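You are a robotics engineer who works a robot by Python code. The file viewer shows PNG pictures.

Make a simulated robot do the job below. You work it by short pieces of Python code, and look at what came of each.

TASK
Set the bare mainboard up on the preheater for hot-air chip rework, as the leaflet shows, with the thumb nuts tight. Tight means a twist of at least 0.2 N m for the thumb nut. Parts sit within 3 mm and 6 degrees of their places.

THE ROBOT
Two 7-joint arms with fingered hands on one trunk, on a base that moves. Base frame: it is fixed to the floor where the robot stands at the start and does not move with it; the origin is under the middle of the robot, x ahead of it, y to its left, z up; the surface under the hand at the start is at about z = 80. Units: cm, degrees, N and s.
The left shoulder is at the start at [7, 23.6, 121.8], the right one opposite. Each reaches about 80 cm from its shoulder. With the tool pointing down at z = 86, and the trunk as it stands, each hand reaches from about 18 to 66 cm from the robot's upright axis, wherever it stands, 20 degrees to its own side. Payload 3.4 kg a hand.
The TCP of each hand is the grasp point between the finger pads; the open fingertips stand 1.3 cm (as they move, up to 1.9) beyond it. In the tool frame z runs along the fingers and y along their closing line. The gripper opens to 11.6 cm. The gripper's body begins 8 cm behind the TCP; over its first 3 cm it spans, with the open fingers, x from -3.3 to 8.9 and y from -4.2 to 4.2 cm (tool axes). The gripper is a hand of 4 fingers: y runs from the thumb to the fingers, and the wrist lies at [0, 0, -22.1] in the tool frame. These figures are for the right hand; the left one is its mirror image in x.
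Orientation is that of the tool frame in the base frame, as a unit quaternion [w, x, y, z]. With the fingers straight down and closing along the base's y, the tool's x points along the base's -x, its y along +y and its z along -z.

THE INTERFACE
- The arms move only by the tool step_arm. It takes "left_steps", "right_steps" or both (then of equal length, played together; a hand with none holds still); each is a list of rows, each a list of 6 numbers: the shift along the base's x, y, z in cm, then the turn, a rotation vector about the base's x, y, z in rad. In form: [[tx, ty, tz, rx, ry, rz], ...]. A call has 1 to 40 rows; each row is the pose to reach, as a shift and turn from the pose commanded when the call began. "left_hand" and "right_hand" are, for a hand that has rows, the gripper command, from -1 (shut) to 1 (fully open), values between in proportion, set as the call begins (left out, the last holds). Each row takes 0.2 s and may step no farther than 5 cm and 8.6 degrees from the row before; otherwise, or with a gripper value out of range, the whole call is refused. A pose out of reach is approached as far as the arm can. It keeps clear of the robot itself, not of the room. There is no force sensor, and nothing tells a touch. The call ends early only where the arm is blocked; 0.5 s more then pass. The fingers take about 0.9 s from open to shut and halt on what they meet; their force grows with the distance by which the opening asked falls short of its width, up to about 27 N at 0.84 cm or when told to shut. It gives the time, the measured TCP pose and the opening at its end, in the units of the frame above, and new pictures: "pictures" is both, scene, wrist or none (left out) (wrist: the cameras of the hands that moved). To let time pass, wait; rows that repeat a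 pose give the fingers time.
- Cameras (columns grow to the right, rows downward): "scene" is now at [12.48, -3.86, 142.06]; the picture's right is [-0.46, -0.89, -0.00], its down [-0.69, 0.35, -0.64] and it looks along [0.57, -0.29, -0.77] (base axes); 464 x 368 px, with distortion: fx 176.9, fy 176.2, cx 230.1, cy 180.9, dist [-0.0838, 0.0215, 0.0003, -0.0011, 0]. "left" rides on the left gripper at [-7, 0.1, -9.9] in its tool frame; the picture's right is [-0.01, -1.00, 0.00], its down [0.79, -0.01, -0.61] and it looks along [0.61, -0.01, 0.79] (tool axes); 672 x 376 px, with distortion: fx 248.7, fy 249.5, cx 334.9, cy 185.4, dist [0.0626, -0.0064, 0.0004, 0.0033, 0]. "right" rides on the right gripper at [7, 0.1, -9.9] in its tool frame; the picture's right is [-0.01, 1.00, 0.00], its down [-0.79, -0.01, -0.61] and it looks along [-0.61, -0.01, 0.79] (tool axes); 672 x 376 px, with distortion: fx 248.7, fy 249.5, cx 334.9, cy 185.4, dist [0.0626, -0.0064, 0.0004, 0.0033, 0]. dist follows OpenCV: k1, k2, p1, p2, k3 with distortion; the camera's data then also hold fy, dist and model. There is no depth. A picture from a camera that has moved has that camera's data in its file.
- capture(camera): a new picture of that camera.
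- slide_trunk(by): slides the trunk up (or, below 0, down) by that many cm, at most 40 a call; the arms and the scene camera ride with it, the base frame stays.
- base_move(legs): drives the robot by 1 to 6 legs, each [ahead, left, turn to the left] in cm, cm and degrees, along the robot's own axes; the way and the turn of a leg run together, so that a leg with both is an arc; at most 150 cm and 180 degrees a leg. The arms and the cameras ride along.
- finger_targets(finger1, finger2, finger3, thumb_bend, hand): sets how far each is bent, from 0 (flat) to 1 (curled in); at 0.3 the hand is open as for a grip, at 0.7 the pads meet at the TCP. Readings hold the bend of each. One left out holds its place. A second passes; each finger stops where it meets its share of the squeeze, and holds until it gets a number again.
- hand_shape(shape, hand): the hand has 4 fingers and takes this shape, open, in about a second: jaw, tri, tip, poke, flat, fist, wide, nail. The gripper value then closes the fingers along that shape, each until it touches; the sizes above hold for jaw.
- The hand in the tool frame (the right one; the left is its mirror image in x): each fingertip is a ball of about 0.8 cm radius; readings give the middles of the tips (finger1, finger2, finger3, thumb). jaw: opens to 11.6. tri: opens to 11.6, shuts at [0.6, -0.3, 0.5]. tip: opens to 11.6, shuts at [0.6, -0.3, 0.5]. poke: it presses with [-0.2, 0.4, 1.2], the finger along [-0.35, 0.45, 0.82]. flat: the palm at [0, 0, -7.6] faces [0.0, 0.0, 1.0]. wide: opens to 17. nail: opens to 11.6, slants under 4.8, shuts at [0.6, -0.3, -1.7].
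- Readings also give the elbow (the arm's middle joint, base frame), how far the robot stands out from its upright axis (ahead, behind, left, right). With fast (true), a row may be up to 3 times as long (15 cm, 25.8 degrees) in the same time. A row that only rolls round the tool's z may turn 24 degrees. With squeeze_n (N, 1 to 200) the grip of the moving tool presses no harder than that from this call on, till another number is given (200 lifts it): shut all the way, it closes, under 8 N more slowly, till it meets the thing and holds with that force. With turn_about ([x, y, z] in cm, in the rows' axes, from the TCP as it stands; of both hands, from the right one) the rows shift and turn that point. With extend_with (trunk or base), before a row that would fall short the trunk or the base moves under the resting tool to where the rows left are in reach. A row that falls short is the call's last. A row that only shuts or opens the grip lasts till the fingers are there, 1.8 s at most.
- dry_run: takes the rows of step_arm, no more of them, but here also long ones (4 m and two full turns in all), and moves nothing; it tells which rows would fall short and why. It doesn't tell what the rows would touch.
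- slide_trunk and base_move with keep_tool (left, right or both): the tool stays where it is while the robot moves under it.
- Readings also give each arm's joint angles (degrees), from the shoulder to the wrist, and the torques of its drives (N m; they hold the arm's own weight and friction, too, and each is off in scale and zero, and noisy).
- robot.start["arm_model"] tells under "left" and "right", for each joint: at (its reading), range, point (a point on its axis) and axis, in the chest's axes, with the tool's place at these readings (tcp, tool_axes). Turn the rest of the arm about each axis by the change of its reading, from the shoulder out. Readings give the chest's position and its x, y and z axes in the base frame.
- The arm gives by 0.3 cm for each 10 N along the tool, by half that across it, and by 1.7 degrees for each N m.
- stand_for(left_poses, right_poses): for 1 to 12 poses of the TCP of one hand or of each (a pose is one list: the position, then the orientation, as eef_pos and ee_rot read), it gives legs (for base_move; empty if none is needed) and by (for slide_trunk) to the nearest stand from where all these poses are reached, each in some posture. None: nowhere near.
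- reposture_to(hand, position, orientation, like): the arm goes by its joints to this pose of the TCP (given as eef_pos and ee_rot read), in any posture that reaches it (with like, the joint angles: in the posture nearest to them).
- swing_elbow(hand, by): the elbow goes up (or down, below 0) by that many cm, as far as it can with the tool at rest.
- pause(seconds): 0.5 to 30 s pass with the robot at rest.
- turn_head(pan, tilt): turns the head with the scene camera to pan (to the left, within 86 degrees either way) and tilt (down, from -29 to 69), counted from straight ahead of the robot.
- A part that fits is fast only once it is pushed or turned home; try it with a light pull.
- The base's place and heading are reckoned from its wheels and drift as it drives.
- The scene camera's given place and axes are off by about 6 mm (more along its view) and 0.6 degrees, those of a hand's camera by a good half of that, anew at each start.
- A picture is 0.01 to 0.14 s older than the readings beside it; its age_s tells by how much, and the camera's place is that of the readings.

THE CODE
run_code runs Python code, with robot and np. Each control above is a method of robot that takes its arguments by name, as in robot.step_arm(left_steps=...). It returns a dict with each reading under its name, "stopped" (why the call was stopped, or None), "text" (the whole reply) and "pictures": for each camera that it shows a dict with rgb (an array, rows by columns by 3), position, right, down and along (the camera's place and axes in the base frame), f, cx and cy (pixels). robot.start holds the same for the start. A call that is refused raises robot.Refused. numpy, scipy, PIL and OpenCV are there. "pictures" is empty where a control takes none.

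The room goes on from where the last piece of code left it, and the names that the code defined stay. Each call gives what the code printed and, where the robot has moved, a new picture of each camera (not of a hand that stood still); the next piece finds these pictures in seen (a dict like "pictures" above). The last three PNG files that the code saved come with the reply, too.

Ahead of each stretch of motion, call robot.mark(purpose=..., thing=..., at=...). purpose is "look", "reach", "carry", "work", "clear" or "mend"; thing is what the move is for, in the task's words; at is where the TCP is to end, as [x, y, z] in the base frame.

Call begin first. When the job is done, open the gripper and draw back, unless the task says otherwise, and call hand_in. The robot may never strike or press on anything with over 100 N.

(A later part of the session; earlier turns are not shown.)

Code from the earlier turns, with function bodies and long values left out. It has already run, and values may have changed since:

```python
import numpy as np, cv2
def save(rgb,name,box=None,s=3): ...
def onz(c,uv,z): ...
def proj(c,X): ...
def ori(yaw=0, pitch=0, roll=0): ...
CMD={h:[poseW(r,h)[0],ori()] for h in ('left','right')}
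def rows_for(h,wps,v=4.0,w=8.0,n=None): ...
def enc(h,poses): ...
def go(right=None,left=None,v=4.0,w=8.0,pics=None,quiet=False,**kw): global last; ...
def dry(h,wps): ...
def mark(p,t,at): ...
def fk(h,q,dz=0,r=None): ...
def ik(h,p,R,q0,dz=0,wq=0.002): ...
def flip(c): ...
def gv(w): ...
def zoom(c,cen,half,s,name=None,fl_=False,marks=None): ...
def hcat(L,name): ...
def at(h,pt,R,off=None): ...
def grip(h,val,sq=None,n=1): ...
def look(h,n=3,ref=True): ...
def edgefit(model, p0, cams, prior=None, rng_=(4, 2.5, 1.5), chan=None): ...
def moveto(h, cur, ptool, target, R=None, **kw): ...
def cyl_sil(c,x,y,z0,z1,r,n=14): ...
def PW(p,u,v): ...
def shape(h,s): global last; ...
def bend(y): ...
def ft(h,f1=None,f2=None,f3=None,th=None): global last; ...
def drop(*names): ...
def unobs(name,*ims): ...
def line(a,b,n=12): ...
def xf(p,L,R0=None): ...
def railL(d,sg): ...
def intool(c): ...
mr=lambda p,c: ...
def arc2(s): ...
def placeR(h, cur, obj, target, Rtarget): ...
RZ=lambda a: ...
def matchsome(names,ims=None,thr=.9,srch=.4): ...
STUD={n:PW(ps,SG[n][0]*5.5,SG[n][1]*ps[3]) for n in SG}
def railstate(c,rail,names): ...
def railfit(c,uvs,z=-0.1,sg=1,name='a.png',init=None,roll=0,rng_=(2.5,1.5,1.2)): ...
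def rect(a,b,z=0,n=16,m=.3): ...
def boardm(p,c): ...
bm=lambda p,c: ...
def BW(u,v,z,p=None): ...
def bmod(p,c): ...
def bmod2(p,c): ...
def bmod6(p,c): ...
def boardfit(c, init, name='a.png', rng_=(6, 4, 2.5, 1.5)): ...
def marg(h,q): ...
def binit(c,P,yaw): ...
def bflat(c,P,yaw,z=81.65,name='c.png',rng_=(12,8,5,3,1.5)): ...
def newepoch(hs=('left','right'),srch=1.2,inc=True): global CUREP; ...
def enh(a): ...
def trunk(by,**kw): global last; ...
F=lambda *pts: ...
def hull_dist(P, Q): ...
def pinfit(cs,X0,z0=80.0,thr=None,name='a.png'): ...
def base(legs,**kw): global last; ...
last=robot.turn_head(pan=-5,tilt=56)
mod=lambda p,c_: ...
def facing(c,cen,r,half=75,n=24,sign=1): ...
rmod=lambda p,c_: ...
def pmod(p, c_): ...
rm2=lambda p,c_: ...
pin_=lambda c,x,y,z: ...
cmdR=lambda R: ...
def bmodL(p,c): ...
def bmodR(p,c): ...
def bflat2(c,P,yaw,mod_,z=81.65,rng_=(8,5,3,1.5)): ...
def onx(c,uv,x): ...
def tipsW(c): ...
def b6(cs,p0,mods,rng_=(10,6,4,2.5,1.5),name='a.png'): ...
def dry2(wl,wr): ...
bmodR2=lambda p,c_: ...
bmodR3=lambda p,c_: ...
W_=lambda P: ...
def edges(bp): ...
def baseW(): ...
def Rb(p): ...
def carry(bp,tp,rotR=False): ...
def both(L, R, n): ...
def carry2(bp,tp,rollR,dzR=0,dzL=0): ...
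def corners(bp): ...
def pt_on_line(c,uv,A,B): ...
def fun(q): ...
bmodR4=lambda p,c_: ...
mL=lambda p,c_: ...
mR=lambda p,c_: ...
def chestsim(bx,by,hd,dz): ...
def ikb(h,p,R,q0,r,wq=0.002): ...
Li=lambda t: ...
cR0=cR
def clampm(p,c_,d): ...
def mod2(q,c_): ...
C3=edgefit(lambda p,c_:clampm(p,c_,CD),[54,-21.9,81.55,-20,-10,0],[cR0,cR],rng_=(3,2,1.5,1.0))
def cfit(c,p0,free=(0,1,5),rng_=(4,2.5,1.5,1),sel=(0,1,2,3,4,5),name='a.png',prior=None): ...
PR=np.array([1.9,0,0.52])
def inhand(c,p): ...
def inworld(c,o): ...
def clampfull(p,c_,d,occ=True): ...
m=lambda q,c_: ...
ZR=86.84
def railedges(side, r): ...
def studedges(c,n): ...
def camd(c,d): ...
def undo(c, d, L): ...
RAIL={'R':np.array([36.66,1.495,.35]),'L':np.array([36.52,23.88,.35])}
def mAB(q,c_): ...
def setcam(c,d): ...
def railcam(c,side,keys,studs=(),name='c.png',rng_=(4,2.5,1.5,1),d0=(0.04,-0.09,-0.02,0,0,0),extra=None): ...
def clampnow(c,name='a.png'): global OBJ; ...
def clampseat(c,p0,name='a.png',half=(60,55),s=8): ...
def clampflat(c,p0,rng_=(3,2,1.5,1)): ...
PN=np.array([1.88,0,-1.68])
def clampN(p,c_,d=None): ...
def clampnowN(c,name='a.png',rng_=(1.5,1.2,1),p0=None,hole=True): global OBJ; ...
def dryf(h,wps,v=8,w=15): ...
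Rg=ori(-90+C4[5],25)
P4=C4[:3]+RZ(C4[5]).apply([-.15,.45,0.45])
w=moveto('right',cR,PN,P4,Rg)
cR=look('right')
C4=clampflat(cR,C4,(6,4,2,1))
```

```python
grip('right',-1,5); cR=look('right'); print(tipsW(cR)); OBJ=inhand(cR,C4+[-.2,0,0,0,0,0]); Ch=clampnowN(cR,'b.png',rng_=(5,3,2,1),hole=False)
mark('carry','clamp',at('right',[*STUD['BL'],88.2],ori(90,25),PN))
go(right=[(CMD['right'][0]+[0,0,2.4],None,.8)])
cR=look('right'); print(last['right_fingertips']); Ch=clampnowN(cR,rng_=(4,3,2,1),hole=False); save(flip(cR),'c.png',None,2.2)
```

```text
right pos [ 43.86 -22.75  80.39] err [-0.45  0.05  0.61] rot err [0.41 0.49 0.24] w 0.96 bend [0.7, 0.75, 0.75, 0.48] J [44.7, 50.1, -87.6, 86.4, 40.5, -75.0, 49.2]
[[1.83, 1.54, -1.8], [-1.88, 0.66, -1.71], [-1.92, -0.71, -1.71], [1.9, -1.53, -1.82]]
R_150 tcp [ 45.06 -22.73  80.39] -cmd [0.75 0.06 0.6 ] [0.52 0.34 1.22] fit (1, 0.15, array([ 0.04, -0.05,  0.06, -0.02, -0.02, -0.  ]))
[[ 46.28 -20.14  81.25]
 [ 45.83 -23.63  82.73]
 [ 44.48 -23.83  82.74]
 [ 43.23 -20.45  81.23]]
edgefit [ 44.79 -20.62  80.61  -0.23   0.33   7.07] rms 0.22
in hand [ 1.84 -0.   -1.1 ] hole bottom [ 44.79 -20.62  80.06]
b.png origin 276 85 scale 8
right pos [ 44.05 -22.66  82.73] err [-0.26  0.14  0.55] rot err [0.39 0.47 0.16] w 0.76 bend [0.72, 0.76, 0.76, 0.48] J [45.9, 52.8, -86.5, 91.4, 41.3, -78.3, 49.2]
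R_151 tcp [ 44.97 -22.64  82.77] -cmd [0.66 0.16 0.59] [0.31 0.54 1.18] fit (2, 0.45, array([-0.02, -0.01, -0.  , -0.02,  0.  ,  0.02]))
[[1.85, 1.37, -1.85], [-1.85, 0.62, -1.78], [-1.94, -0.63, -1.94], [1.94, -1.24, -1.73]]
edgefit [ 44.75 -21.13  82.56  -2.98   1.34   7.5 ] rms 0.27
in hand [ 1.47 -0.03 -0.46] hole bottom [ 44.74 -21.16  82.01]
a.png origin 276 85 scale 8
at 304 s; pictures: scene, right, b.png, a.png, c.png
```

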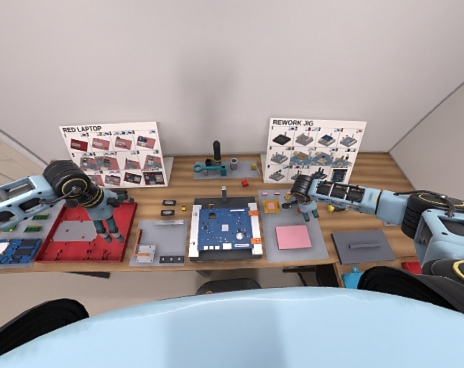

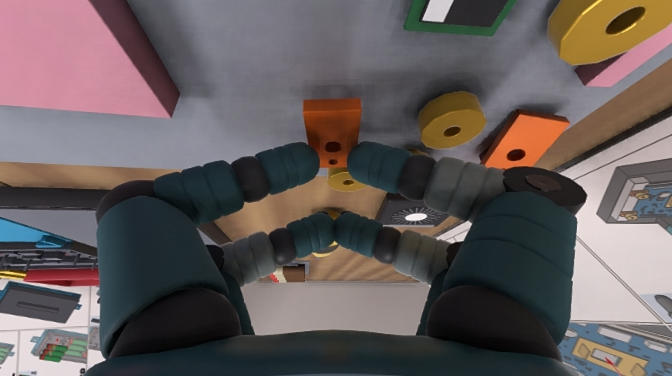

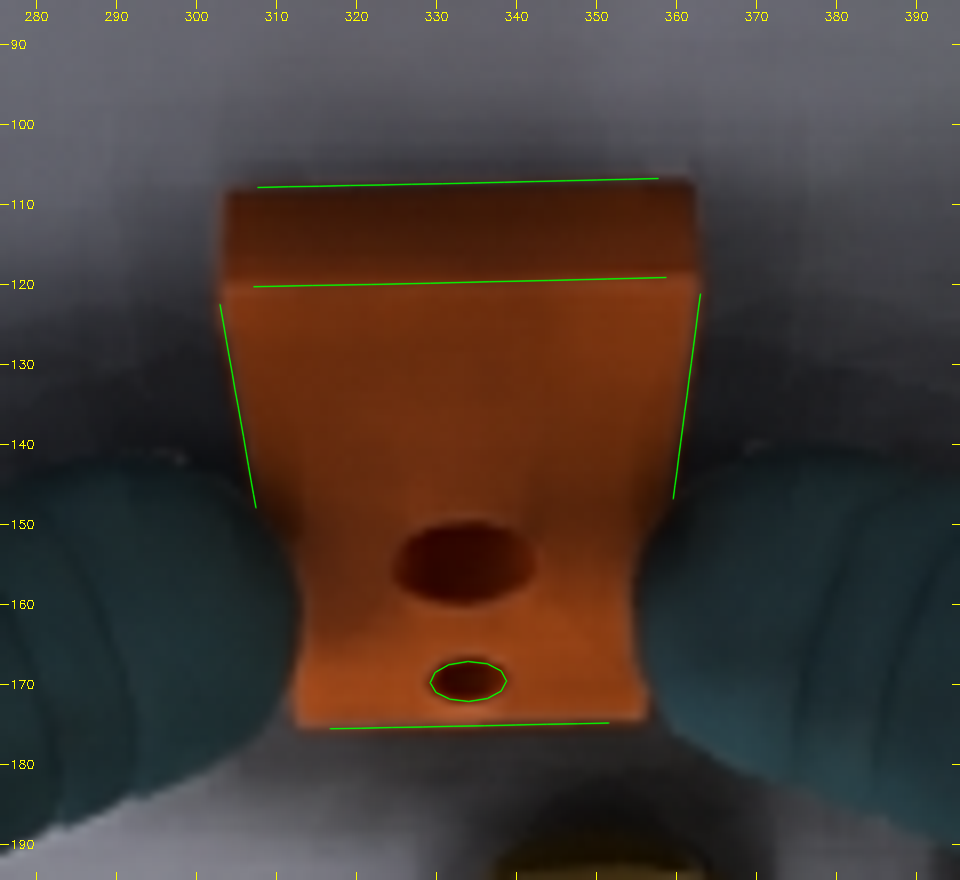

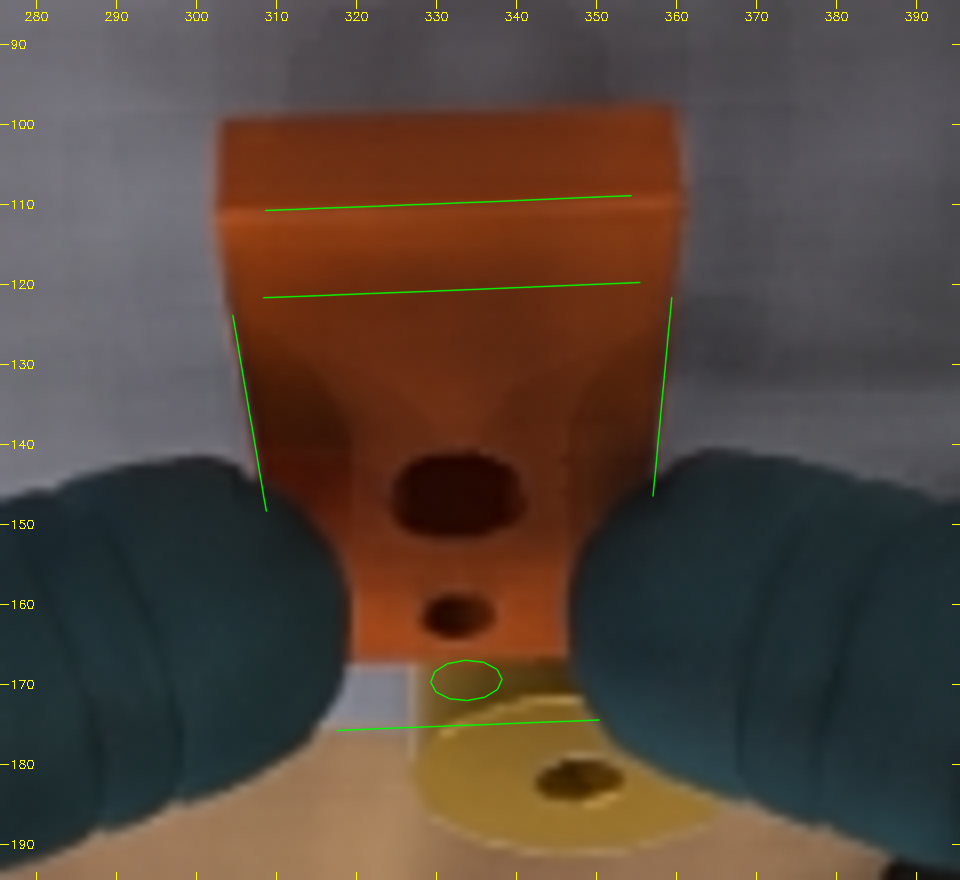

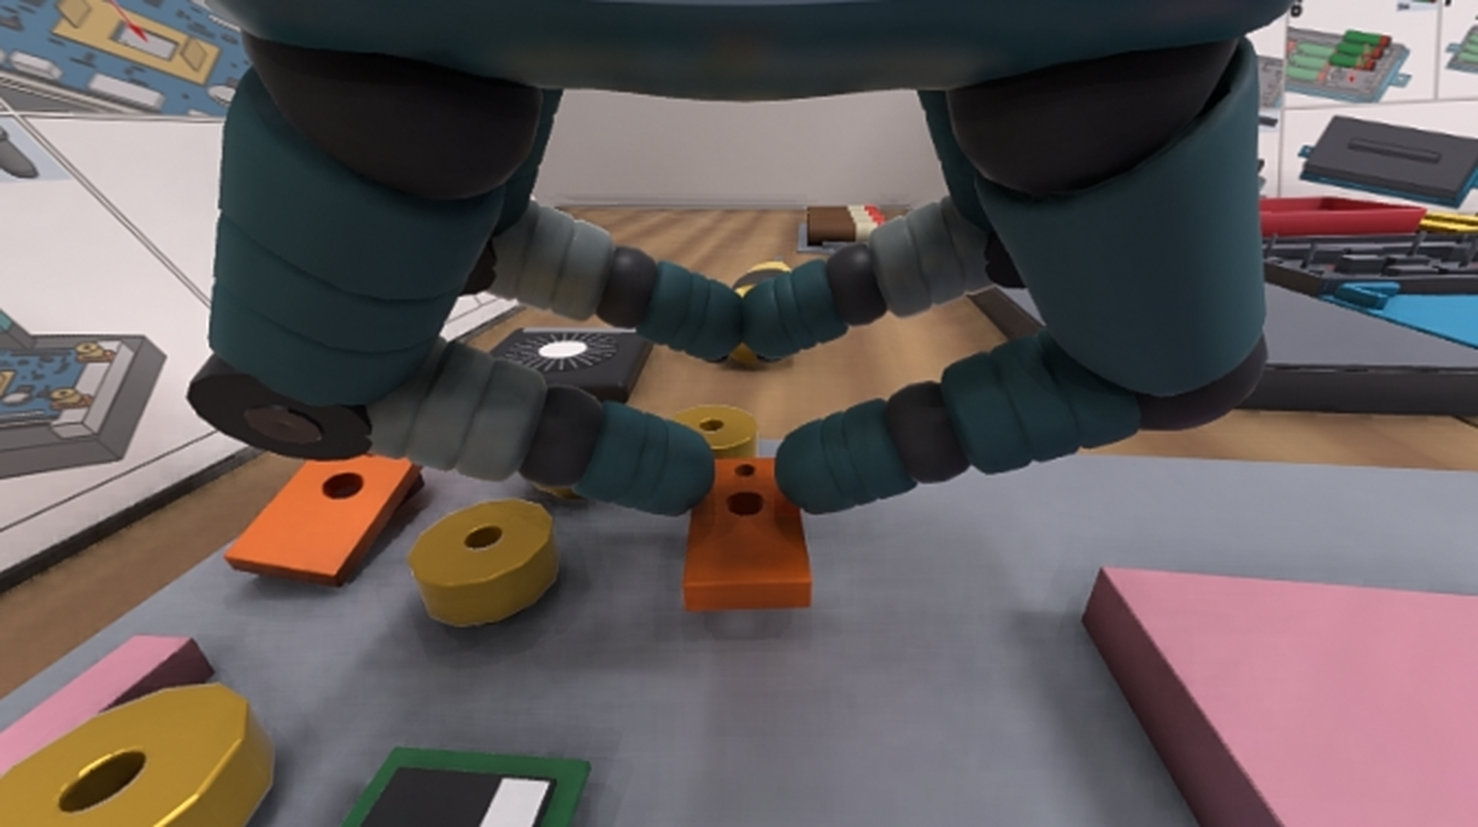

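```python
Ch=clampnowN(cR,rng_=(3,2,1),hole=False,p0=[44.72,-20.5,82.65,0,0,7.4])
w=placeR('right',cR,OBJ,[*STUD['BL'],90.7],RZ(180.3)); w[0]=w[0]+[0,0,0.3]
def via(p,yaw,pt,off): R=ori(yaw,pt); return (np.array(p)-R.apply(off),R)
wps=[(*via([43,-15,89],-65,25,OBJ[0]),3),(*via([37,-2,92],-15,20,OBJ[0]),4),(*via([35.5,12,92],35,20,OBJ[0]),4),(*via([39,22,91.5],75,24,OBJ[0]),3.5),(*w,2)]
dryf('right',wps)
```

```text
edgefit [ 44.67 -20.61  82.5   -0.89   1.46   6.77] rms 0.17
in hand [ 1.98 -0.05 -0.63] hole bottom [ 44.65 -20.61  81.95]
a.png origin 276 85 scale 8
18 every row is in reach
at 304 s; pictures: scene, a.png
```

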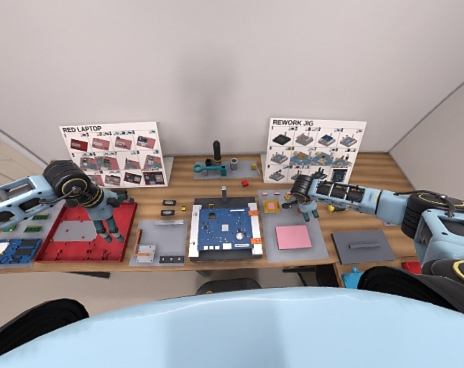

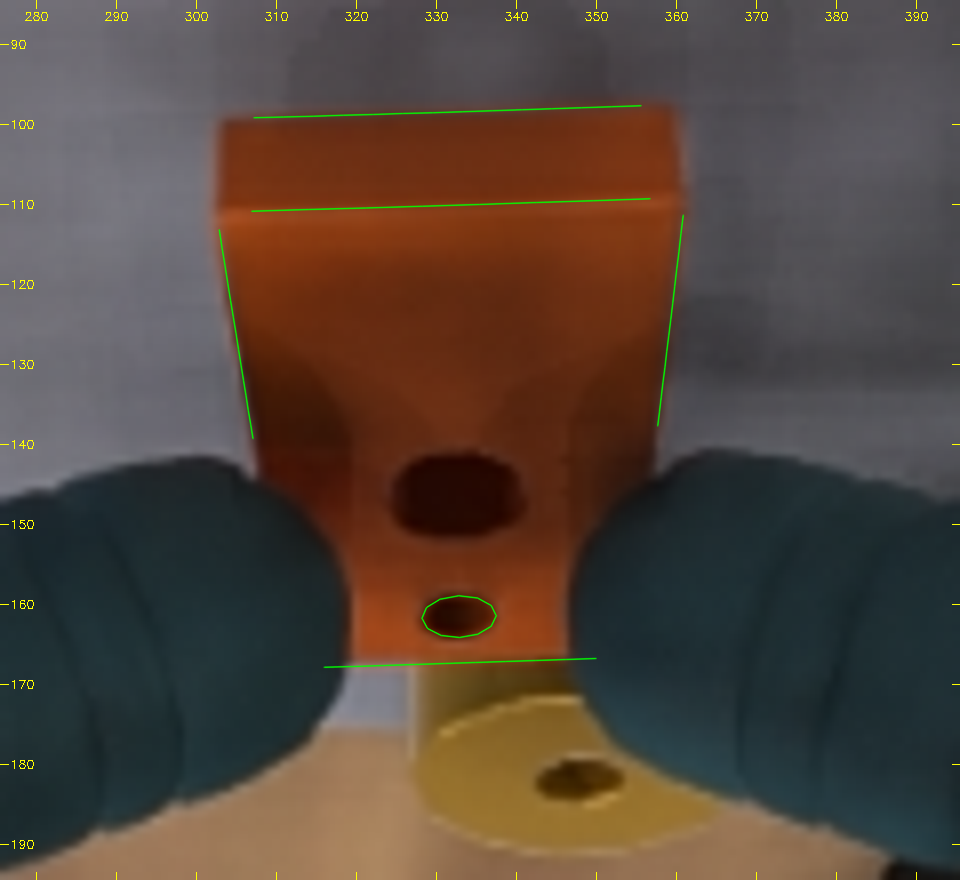

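```python
go(right=wps,w=8.5)
cR=look('right',ref=False); save(flip(cR),'b.png',None,2.2); print(last['right_fingertips']); Ch=clampnowN(cR,rng_=(4,3,2,1),hole=False)
```

```text
right pos [41.01 26.04 91.34] err [-0.28  0.23  0.69] rot err [-0.28 -0.05  0.59] w 0.54 bend [0.73, 0.76, 0.76, 0.48] J [69.4, 7.5, -103.3, 82.0, 77.3, -48.3, -100.3]
R_152 tcp [41.17 26.19 91.26] -cmd [-0.12  0.37  0.61] [-0.4   0.14  1.48] fit None
[[1.88, 1.19, -1.78], [-1.85, 0.62, -1.78], [-1.94, -0.63, -1.94], [1.95, -1.3, -1.76]]
edgefit [  41.29   24.12   90.96   -5.74   -1.21 -177.59] rms 0.15
in hand [ 2.01 -0.1  -0.58] hole bottom [41.26 24.12 90.41]
a.png origin 276 85 scale 8
at 310 s; pictures: scene, right, b.png, a.png
```

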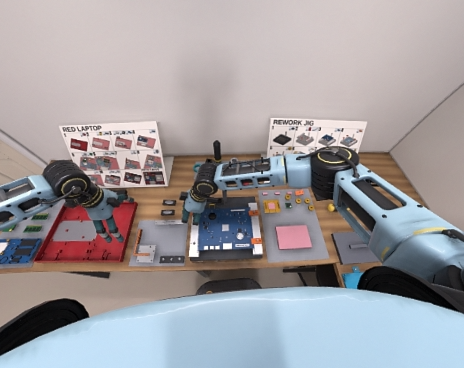

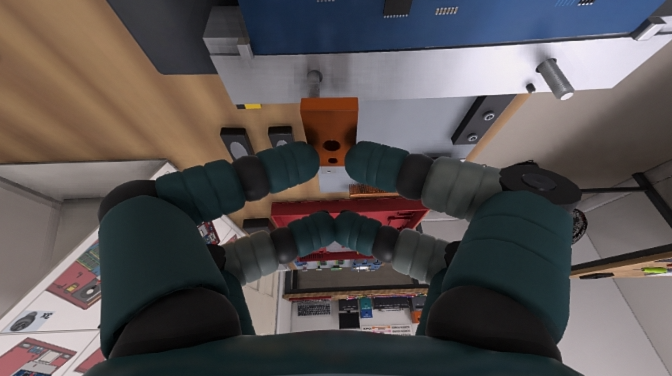

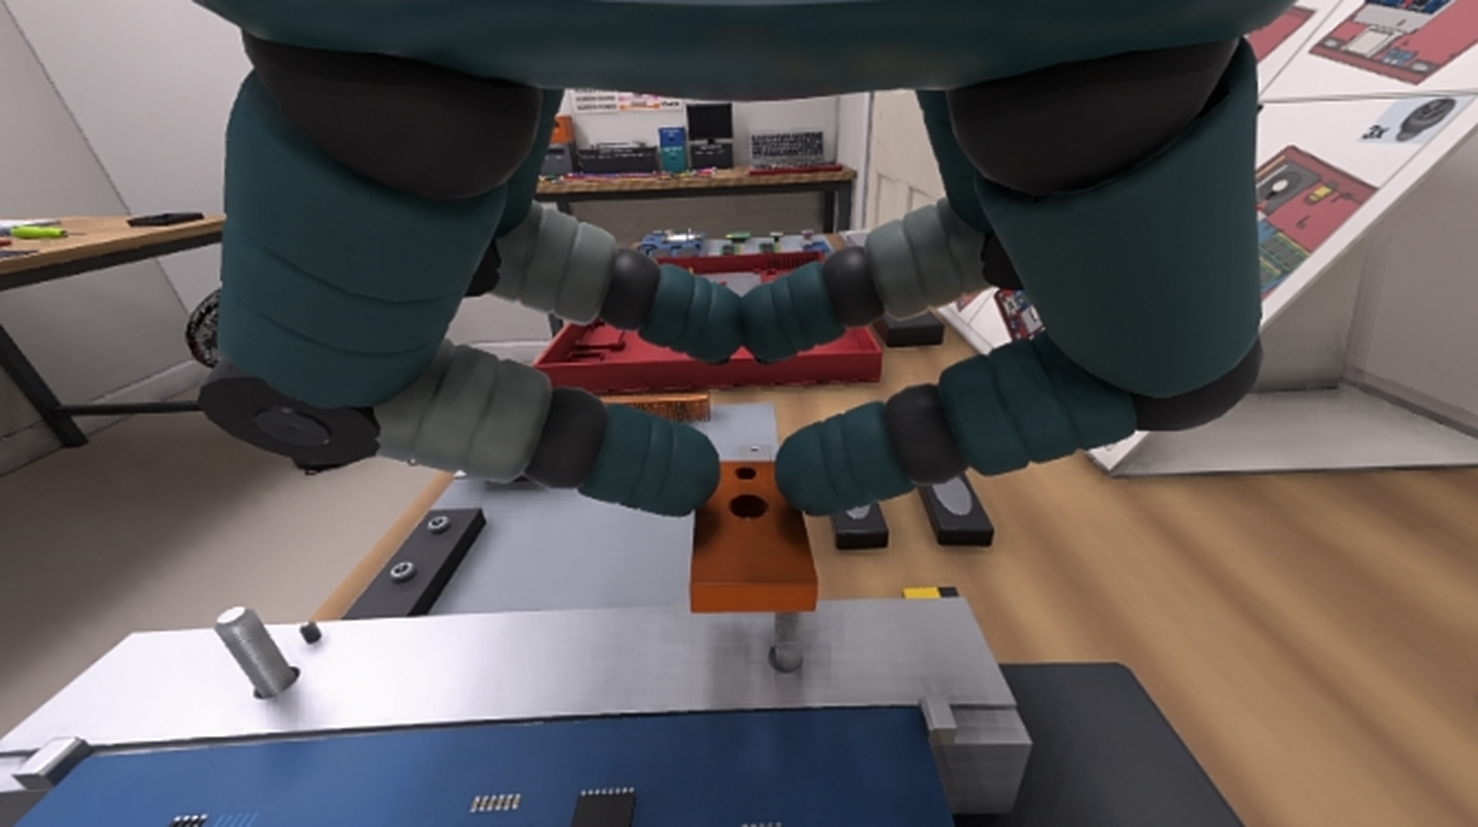

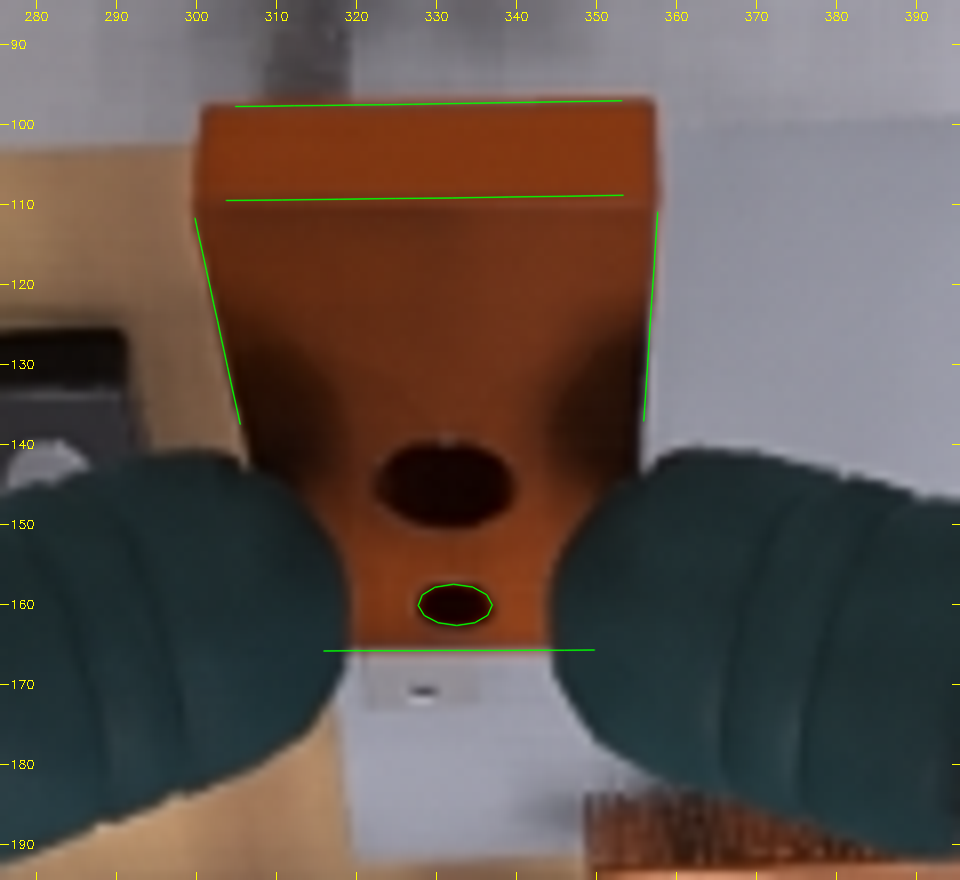

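```python
def mLr(q,c_):
    E=railedges('L',q[6:9]); 
    return undo(c_,q[:6],[E['outF'],E['outM'],E['outB'][3:],E['endB'],E['endF'],E['wall'],E['holeF'][10:17],E['holeF'][:3],E['holeB'][9:16]]+studedges(c_,'FL')+cyl_sil(c_,*STUD['BL'],ZR+.2,ZR+1.1,.3,8))
q=edgefit(mLr,np.r_[np.zeros(6),RAIL['L']],[cR],prior=np.r_[[.25]*3,[.25]*3,.2,.2,.5],rng_=(5,3,2,1.5,1))
zoom(cR,(440,60),(232,60),3,'a.png',marks=[(proj(cR,L),(0,255,0),'l') for L in mLr(q,cR)])
hcat([zoom(cR,u,(30,30),10,None,marks=[(proj(cR,L),(0,255,0),'l') for L in mLr(q,cR)]) for u in ((315,80),(550,80))],'b.png')
cc=camd(cR,q[:6]); print(inworld(cc,OBJ),onz(cc,np.array([[529.3,86.3]]),ZR))
```

```text
edgefit [-0.01 -0.1   0.01 -0.04 -0.04  0.04 36.44 23.95  0.24] rms 0.22
a.png origin 208 0 scale 3
[  41.28   24.02   90.97   -5.67   -1.28 -177.55] [[30.83 25.12 86.84]]
at 310 s; pictures: a.png, b.png
```

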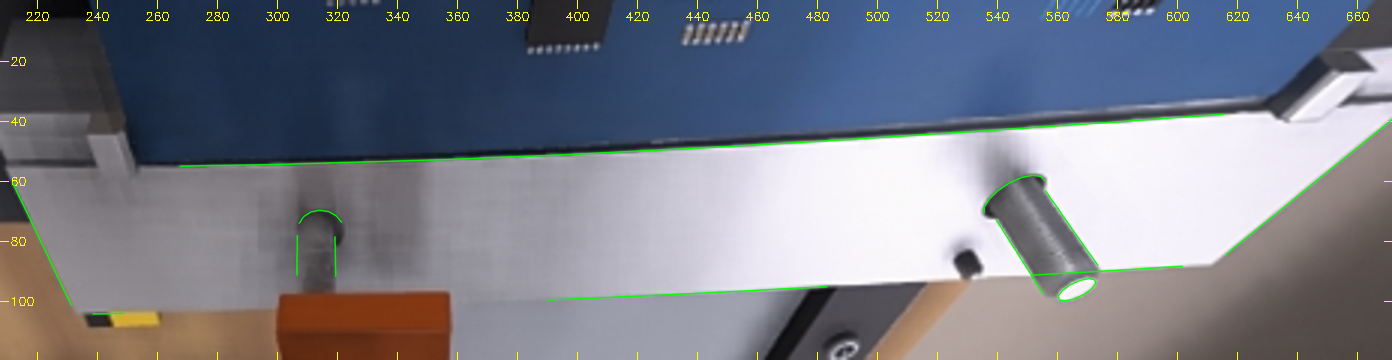

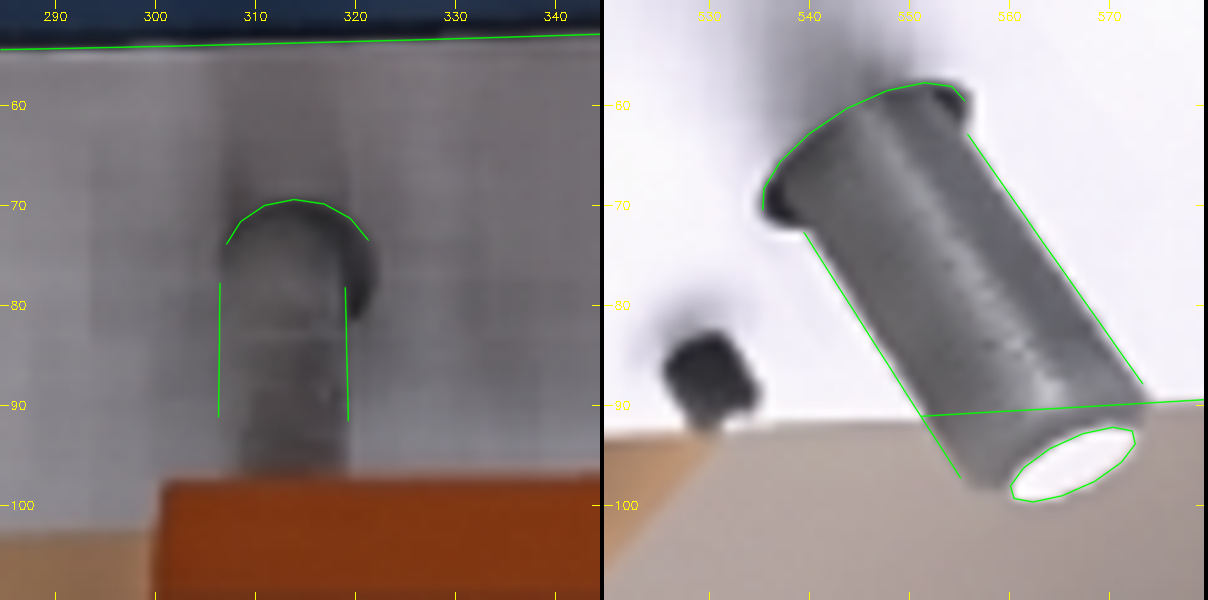

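```python
RAIL['L']=q[6:9].copy(); setcam(cR,q[:6])
KBL=['outF','outM',('outB',slice(4,6)),'endB','endF',('wall',slice(0,22)),('holeF',slice(10,17))]
TG=np.array([41.99,23.94]); RT=RZ(182)
w=placeR('right',cR,OBJ,[*TG,89.75],RT); go(right=[(*w,.6)],w=3)
cR=look('right',ref=False); railcam(cR,'L',KBL,['FL']); Ch=clampnowN(cR,rng_=(3,2,1.5,1),hole=False)
hb=Ch[:3]+Rb(Ch).apply([0,0,-.55]); print(hb[:2]-TG, np.degrees((Rb(Ch)*RT.inv()).as_rotvec()))
```

```text
right pos [41.69 25.82 89.97] err [-0.3   0.08  0.51] rot err [-0.57 -0.05  0.27] w 0.56 bend [0.73, 0.76, 0.76, 0.48] J [68.5, 8.3, -105.1, 82.7, 71.3, -45.1, -97.3]
R_153 tcp [41.91 25.76 90.04] -cmd [-0.09  0.02  0.58] [-0.53  0.04  1.4 ] fit None
edgefit [-0.08 -0.04 -0.03 -0.07  0.03  0.05] rms 0.23
c.png origin 0 0 scale 2
edgefit [  41.97   23.63   89.7    -3.11   -0.41 -177.16] rms 0.16
in hand [ 2.01 -0.12 -0.61] hole bottom [41.95 23.63 89.15]
a.png origin 276 85 scale 8
[-0.04 -0.31] [-0.3   2.01  0.82]
at 311 s; pictures: scene, right, c.png, a.png
```

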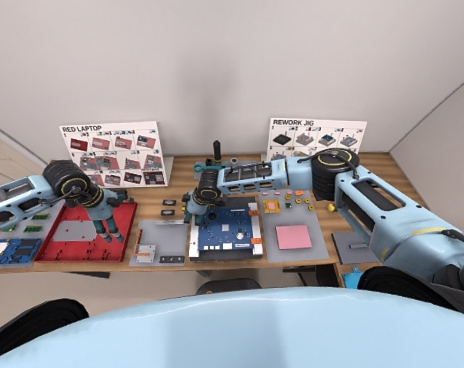

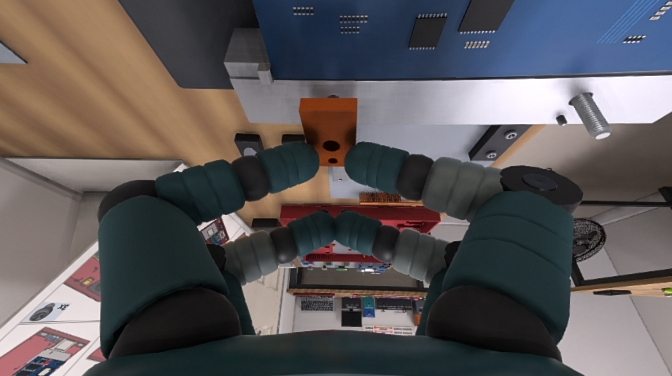

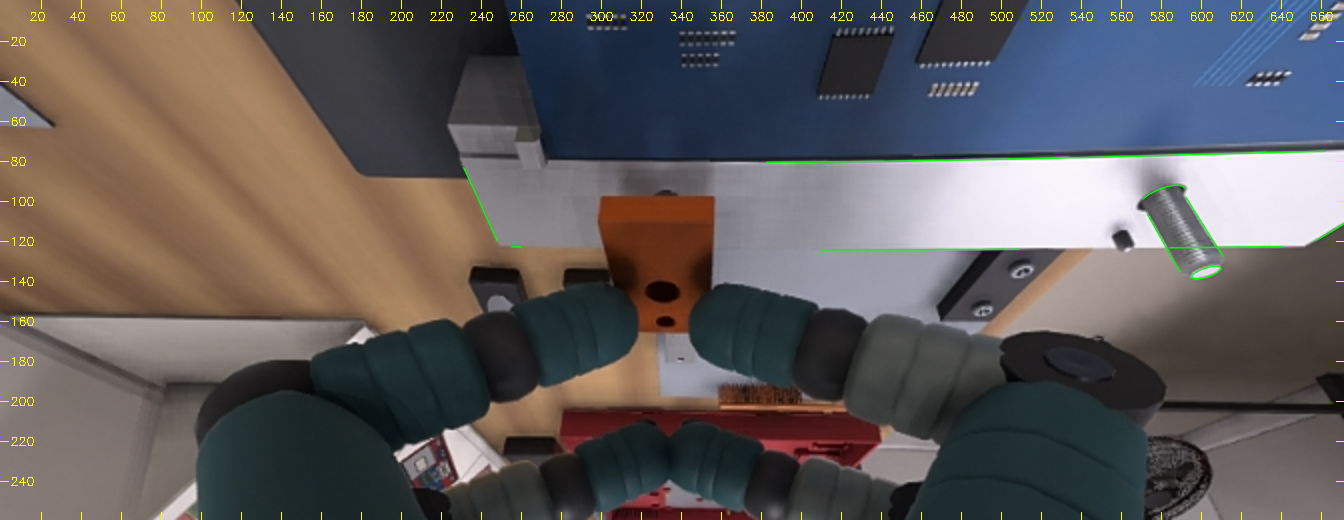

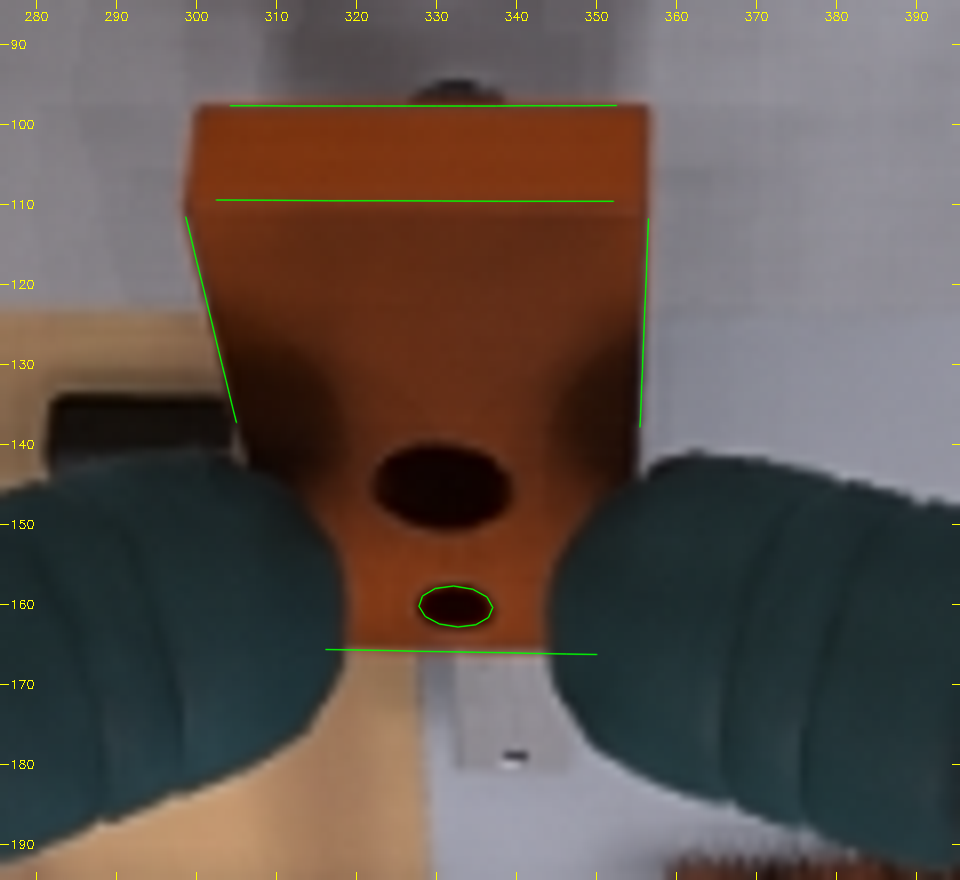

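```python
def trim(TG,side,K,st,RT,dz=0):
    global cR,Ch
    hb=Ch[:3]+Rb(Ch).apply([0,0,-.55]); e=TG-hb[:2]
    go(right=[(CMD['right'][0]+[e[0],e[1],dz],None,.4)])
    cR=look('right',ref=False); railcam(cR,side,K,st,name=None); Ch=clampnowN(cR,rng_=(3,2,1.5,1),hole=False)
    hb=Ch[:3]+Rb(Ch).apply([0,0,-.55]); print(hb[:2]-TG, np.degrees((Rb(Ch)*RT.inv()).as_rotvec())); return hb[:2]-TG
e=trim(TG+[.02,-.02],'L',KBL,['FL'],RT)
```

```text
right pos [41.74 26.18 90.02] err [-0.31  0.15  0.56] rot err [-0.49  0.    0.45] w 0.51 bend [0.72, 0.76, 0.76, 0.48] J [68.5, 7.7, -104.9, 82.1, 71.5, -45.2, -97.4]
R_154 tcp [41.84 26.01 90.07] -cmd [-0.22 -0.02  0.61] [-0.53  0.06  1.52] fit None
edgefit [-0.01 -0.   -0.03 -0.03  0.05 -0.01] rms 0.23
edgefit [  41.92   23.93   89.71    0.69   -0.38 -178.38] rms 0.16
in hand [ 2.01 -0.06 -0.58] hole bottom [41.92 23.93 89.16]
a.png origin 276 85 scale 8
[-0.09  0.01] [-0.24 -0.45 -0.39]
at 312 s; pictures: scene, right, a.png
```

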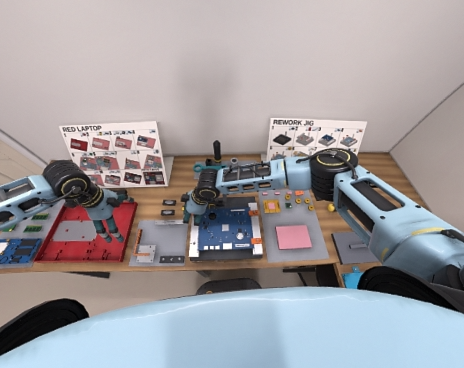

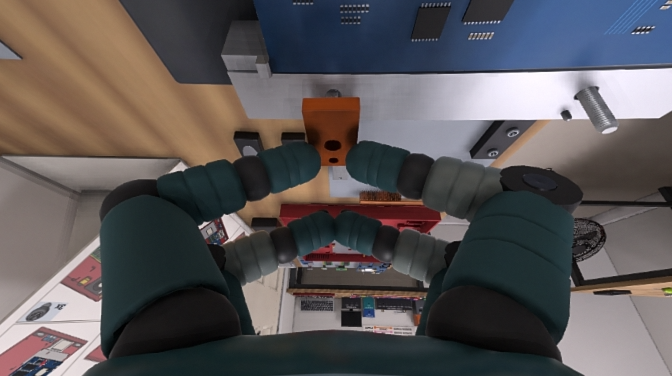

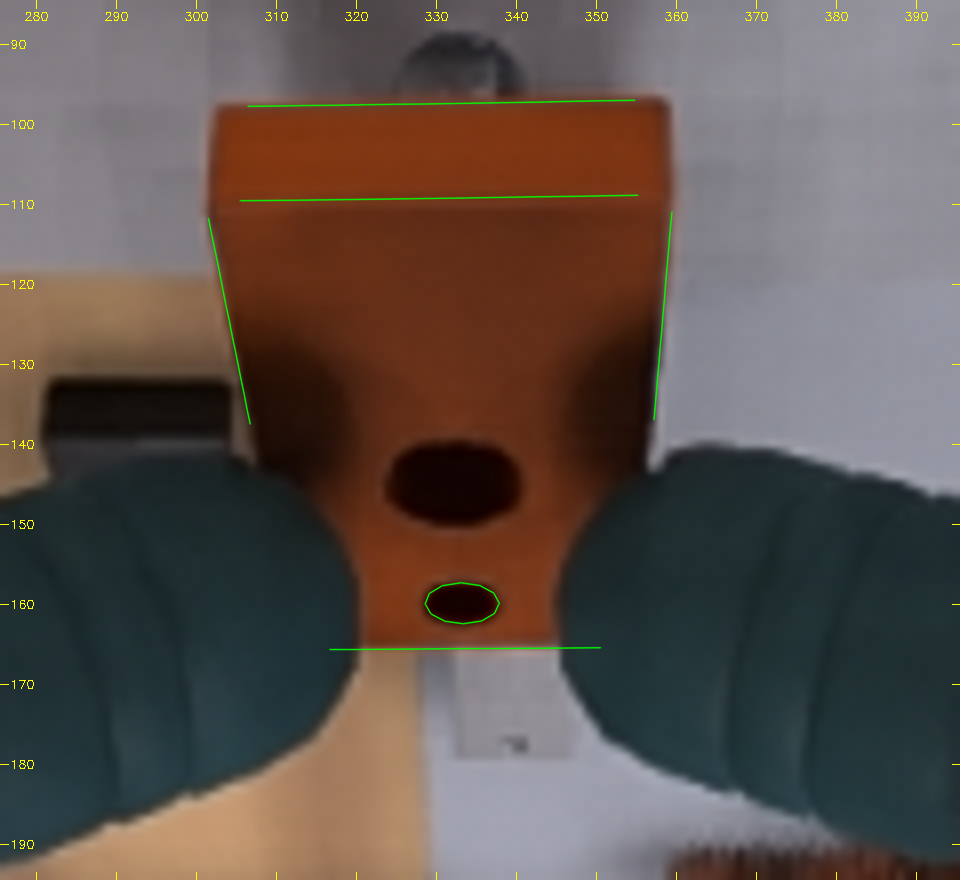

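```python
p0=CMD['right'][0].copy()
go(right=[(p0+[.1,0,-.05],None,.4),(p0+[.1,0,-.85],None,.27)])
cR=look('right',ref=False); railcam(cR,'L',KBL,['FL'],name=None); Ch=clampnowN(cR,rng_=(3,2,1.5,1),hole=False)
```

```text
right pos [41.72 26.17 89.07] err [-0.44  0.14  0.46] rot err [-0.57 -0.05  0.27] w 0.51 bend [0.72, 0.76, 0.76, 0.48] J [67.3, 7.0, -105.2, 80.1, 71.6, -44.3, -98.7]
R_155 tcp [42.02 26.03 89.1 ] -cmd [-0.14  0.01  0.49] [-0.45  0.18  1.46] fit None
edgefit [-0.    0.01 -0.01 -0.1  -0.05  0.03] rms 0.23
edgefit [  42.1    23.99   88.69    1.29   13.81 -178.37] rms 0.34
in hand [ 2.02 -0.05 -0.52] hole bottom [42.11 24.07 88.14]
a.png origin 276 85 scale 8
at 313 s; pictures: scene, right, a.png
```

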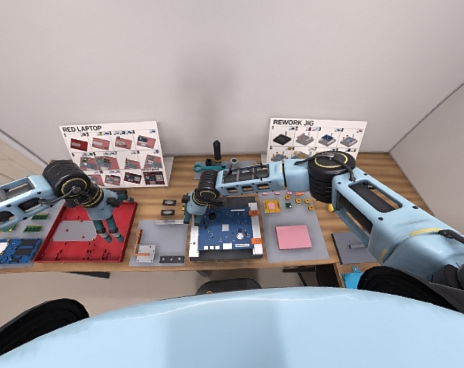

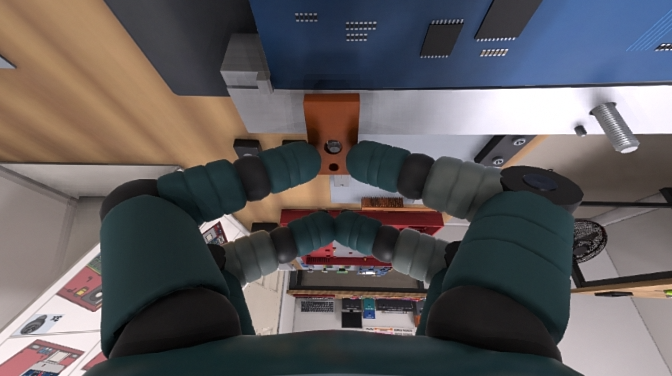

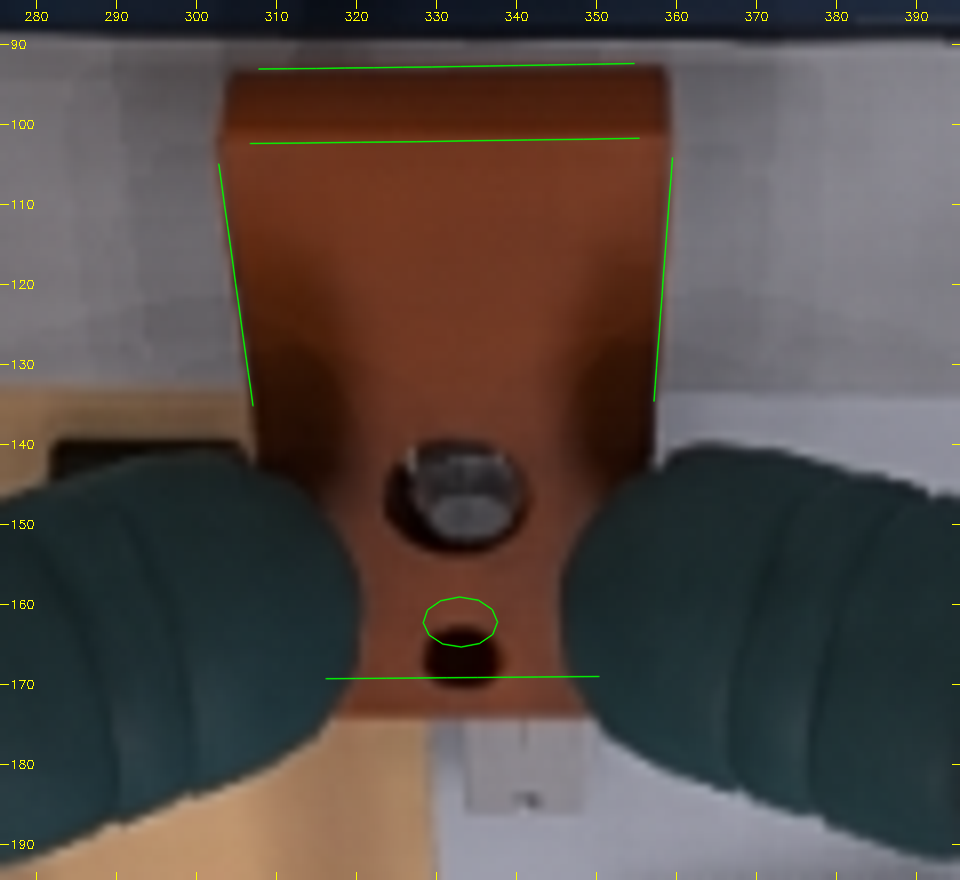

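```python
p0=CMD['right'][0].copy()
go(right=[(p0+[-.08,-.04,-1.15],None,.3)])
cR=look('right',ref=False); railcam(cR,'L',KBL,['FL'],name=None); zoom(cR,(336,140),(60,55),8,'b.png')
mark('clear','clamp',CMD['right'][0]+[0,0,3])
grip('right',gv(3.4),200)
cR=look('right',ref=False); railcam(cR,'L',KBL,['FL'],name=None); p=clampseat(cR,[42.0,23.93,87.4,0,0,-178])
```

```text
right pos [41.79 25.98 87.99] err [-0.29 -0.01  0.53] rot err [-0.49  0.    0.45] w 0.5 bend [0.72, 0.76, 0.76, 0.48] J [66.0, 6.4, -105.6, 78.2, 71.3, -43.4, -99.6]
R_156 tcp [41.97 26.05 87.97] -cmd [-0.1   0.07  0.51] [-0.57  0.14  1.47] fit None
edgefit [ 0.02 -0.01  0.01 -0.14 -0.    0.06] rms 0.26
b.png origin 276 85 scale 8
right pos [41.81 25.97 88.  ] err [-0.27 -0.02  0.54] rot err [-0.49  0.    0.45] w 3.37 bend [0.62, 0.62, 0.62, 0.48] J [66.1, 6.4, -105.6, 78.2, 71.2, -43.4, -99.6]
[[1.96, 2.47, -1.73], [-1.87, 2.41, -1.75], [-1.91, -2.42, -1.73], [1.88, -2.5, -1.69]]
R_157 tcp [41.98 26.05 87.99] -cmd [-0.09  0.06  0.53] [-0.54  0.11  1.44] fit None
edgefit [ 0.03 -0.02  0.   -0.1  -0.04  0.06] rms 0.27
edgefit [  41.98   23.98   87.39   -0.52   -0.29 -176.17] rms 0.12
a.png origin 275 85 scale 8
at 315 s; pictures: scene, right, b.png, a.png
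```

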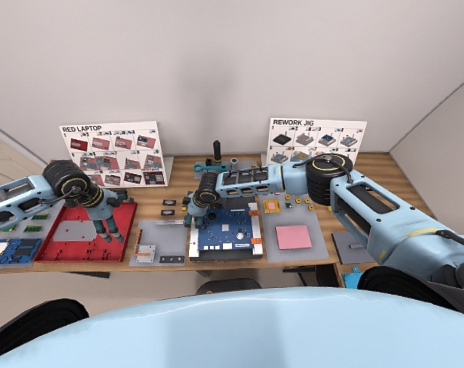

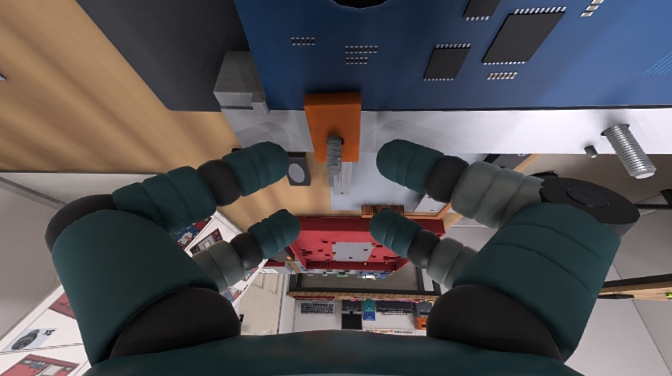

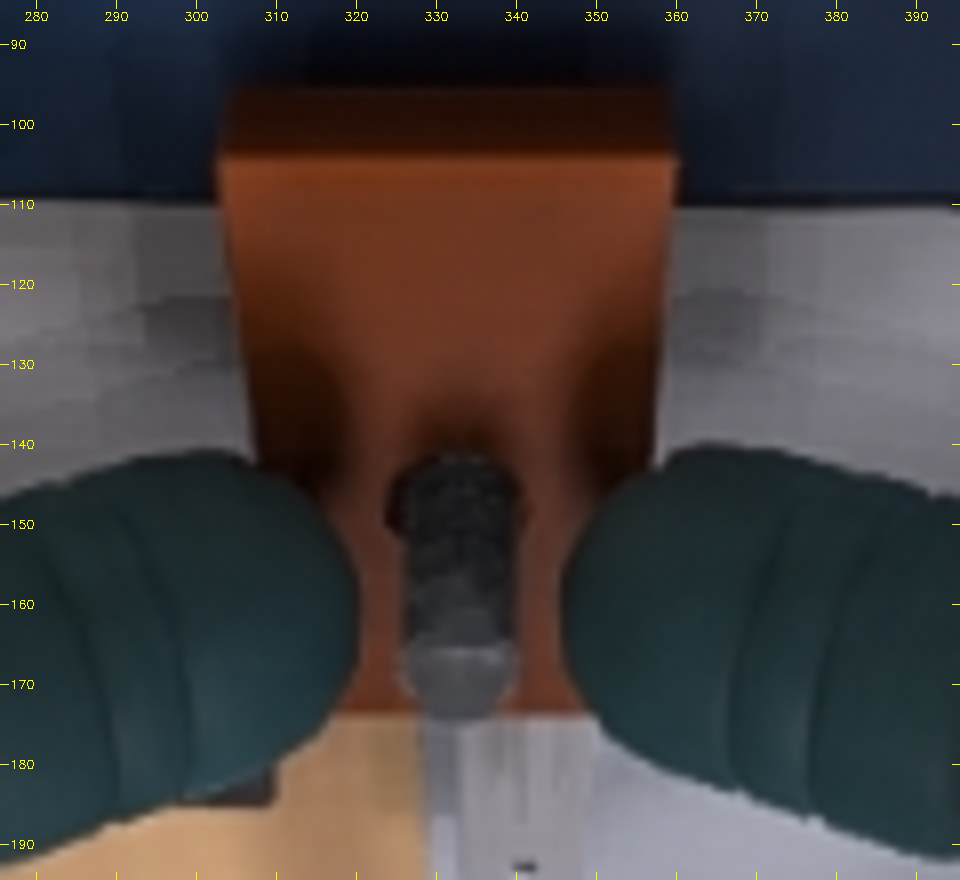

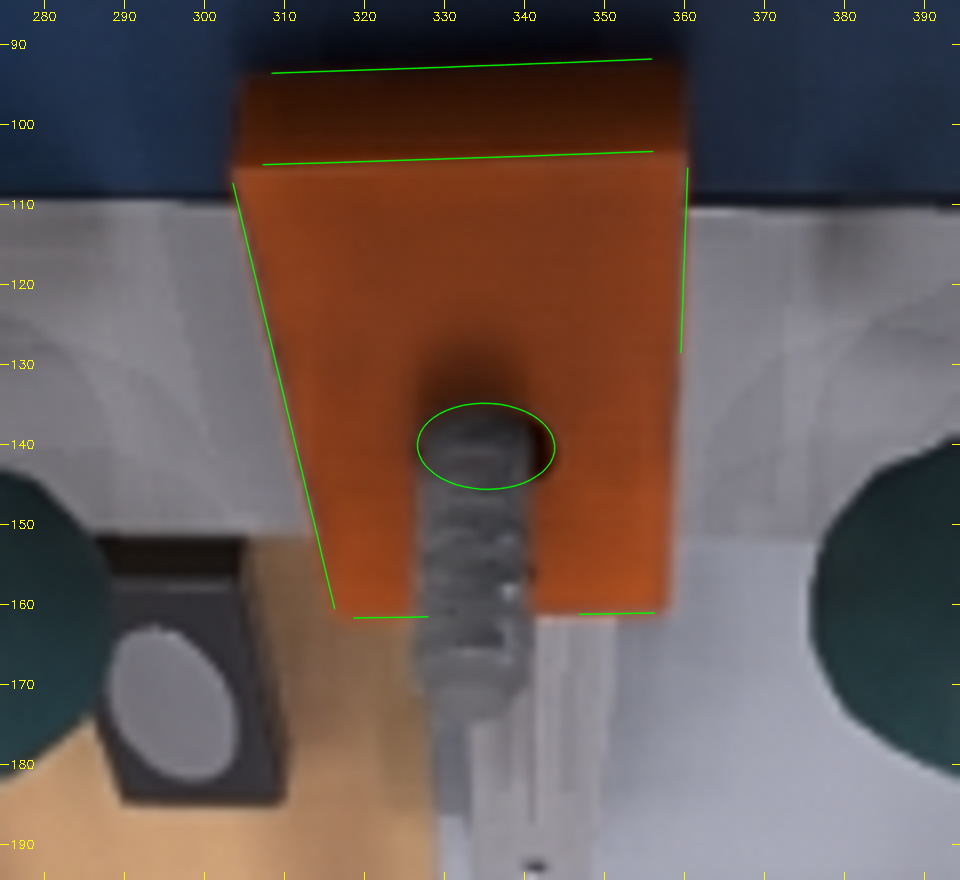

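```python
Rg=ori(-90+3,22); P3=C3[:3]+[0,-.25,.12]
wps=[(CMD['right'][0]+[0,0,3.2],None,1.7),(*via([36,12,94],35,20,PN),4.5),(*via([39,-3,94],-20,20,PN),4.5),(*via([52,-19,90.5],-87,22,PN),4.5)]
dryf('right',wps); drop('c3')
mark('reach','clamp',P3-Rg.apply(PR))
go(right=wps,w=8.5); shape('right','jaw')
cR=look('right'); w=moveto('right',cR,PR,P3+[0,0,2.3],Rg)
go(right=[(*w,1.2)],right_hand=gv(3.0))
cR=look('right'); print(tipsW(cR)); C3=cfit(cR,C3,free=range(6),prior=[.3,.3,.1,5,5,5]); save(flip(cR),'b.png',None,2.2)
```

```text
15 every row is in reach
right pos [ 51.55 -21.46  90.41] err [-0.57 -0.09  0.76] rot err [0.49 0.37 0.5 ] w 3.38 bend [0.62, 0.62, 0.62, 0.48] J [58.4, 49.2, -83.4, 84.6, 53.6, -84.5, 40.1]
[[1.89, 6.36, 0.46], [-1.99, 6.39, 0.53], [-1.89, -6.42, 0.46], [1.84, -6.5, 0.55]] 11.42
R_158 tcp [ 52.65 -21.23  90.32] -cmd [0.52 0.13 0.67] [0.47 0.38 1.47] fit (4, 0.23, array([-0.06, -0.  ,  0.02, -0.01,  0.04, -0.02]))
right pos [ 53.22 -23.65  84.91] err [-0.31  0.23  0.5 ] rot err [0.41 0.33 0.56] w 3.09 bend [0.59, 0.59, 0.59, 0.59] J [54.6, 43.1, -83.9, 69.4, 51.6, -76.2, 36.6]
R_159 tcp [ 54.14 -23.49  84.94] -cmd [0.61 0.39 0.53] [0.24 0.25 1.53] fit (2, 0.58, array([-0.03, -0.03,  0.07, -0.05,  0.02,  0.02]))
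[[ 56.41 -21.75  83.81]
 [ 56.63 -25.3   85.17]
 [ 51.83 -25.55  85.22]
 [ 51.73 -22.07  83.78]]
edgefit [ 53.88 -21.86  81.45 -17.71 -16.01   2.93] rms 0.26
a.png origin 260 44 scale 8
at 324 s; pictures: scene, right, a.png, b.png
```

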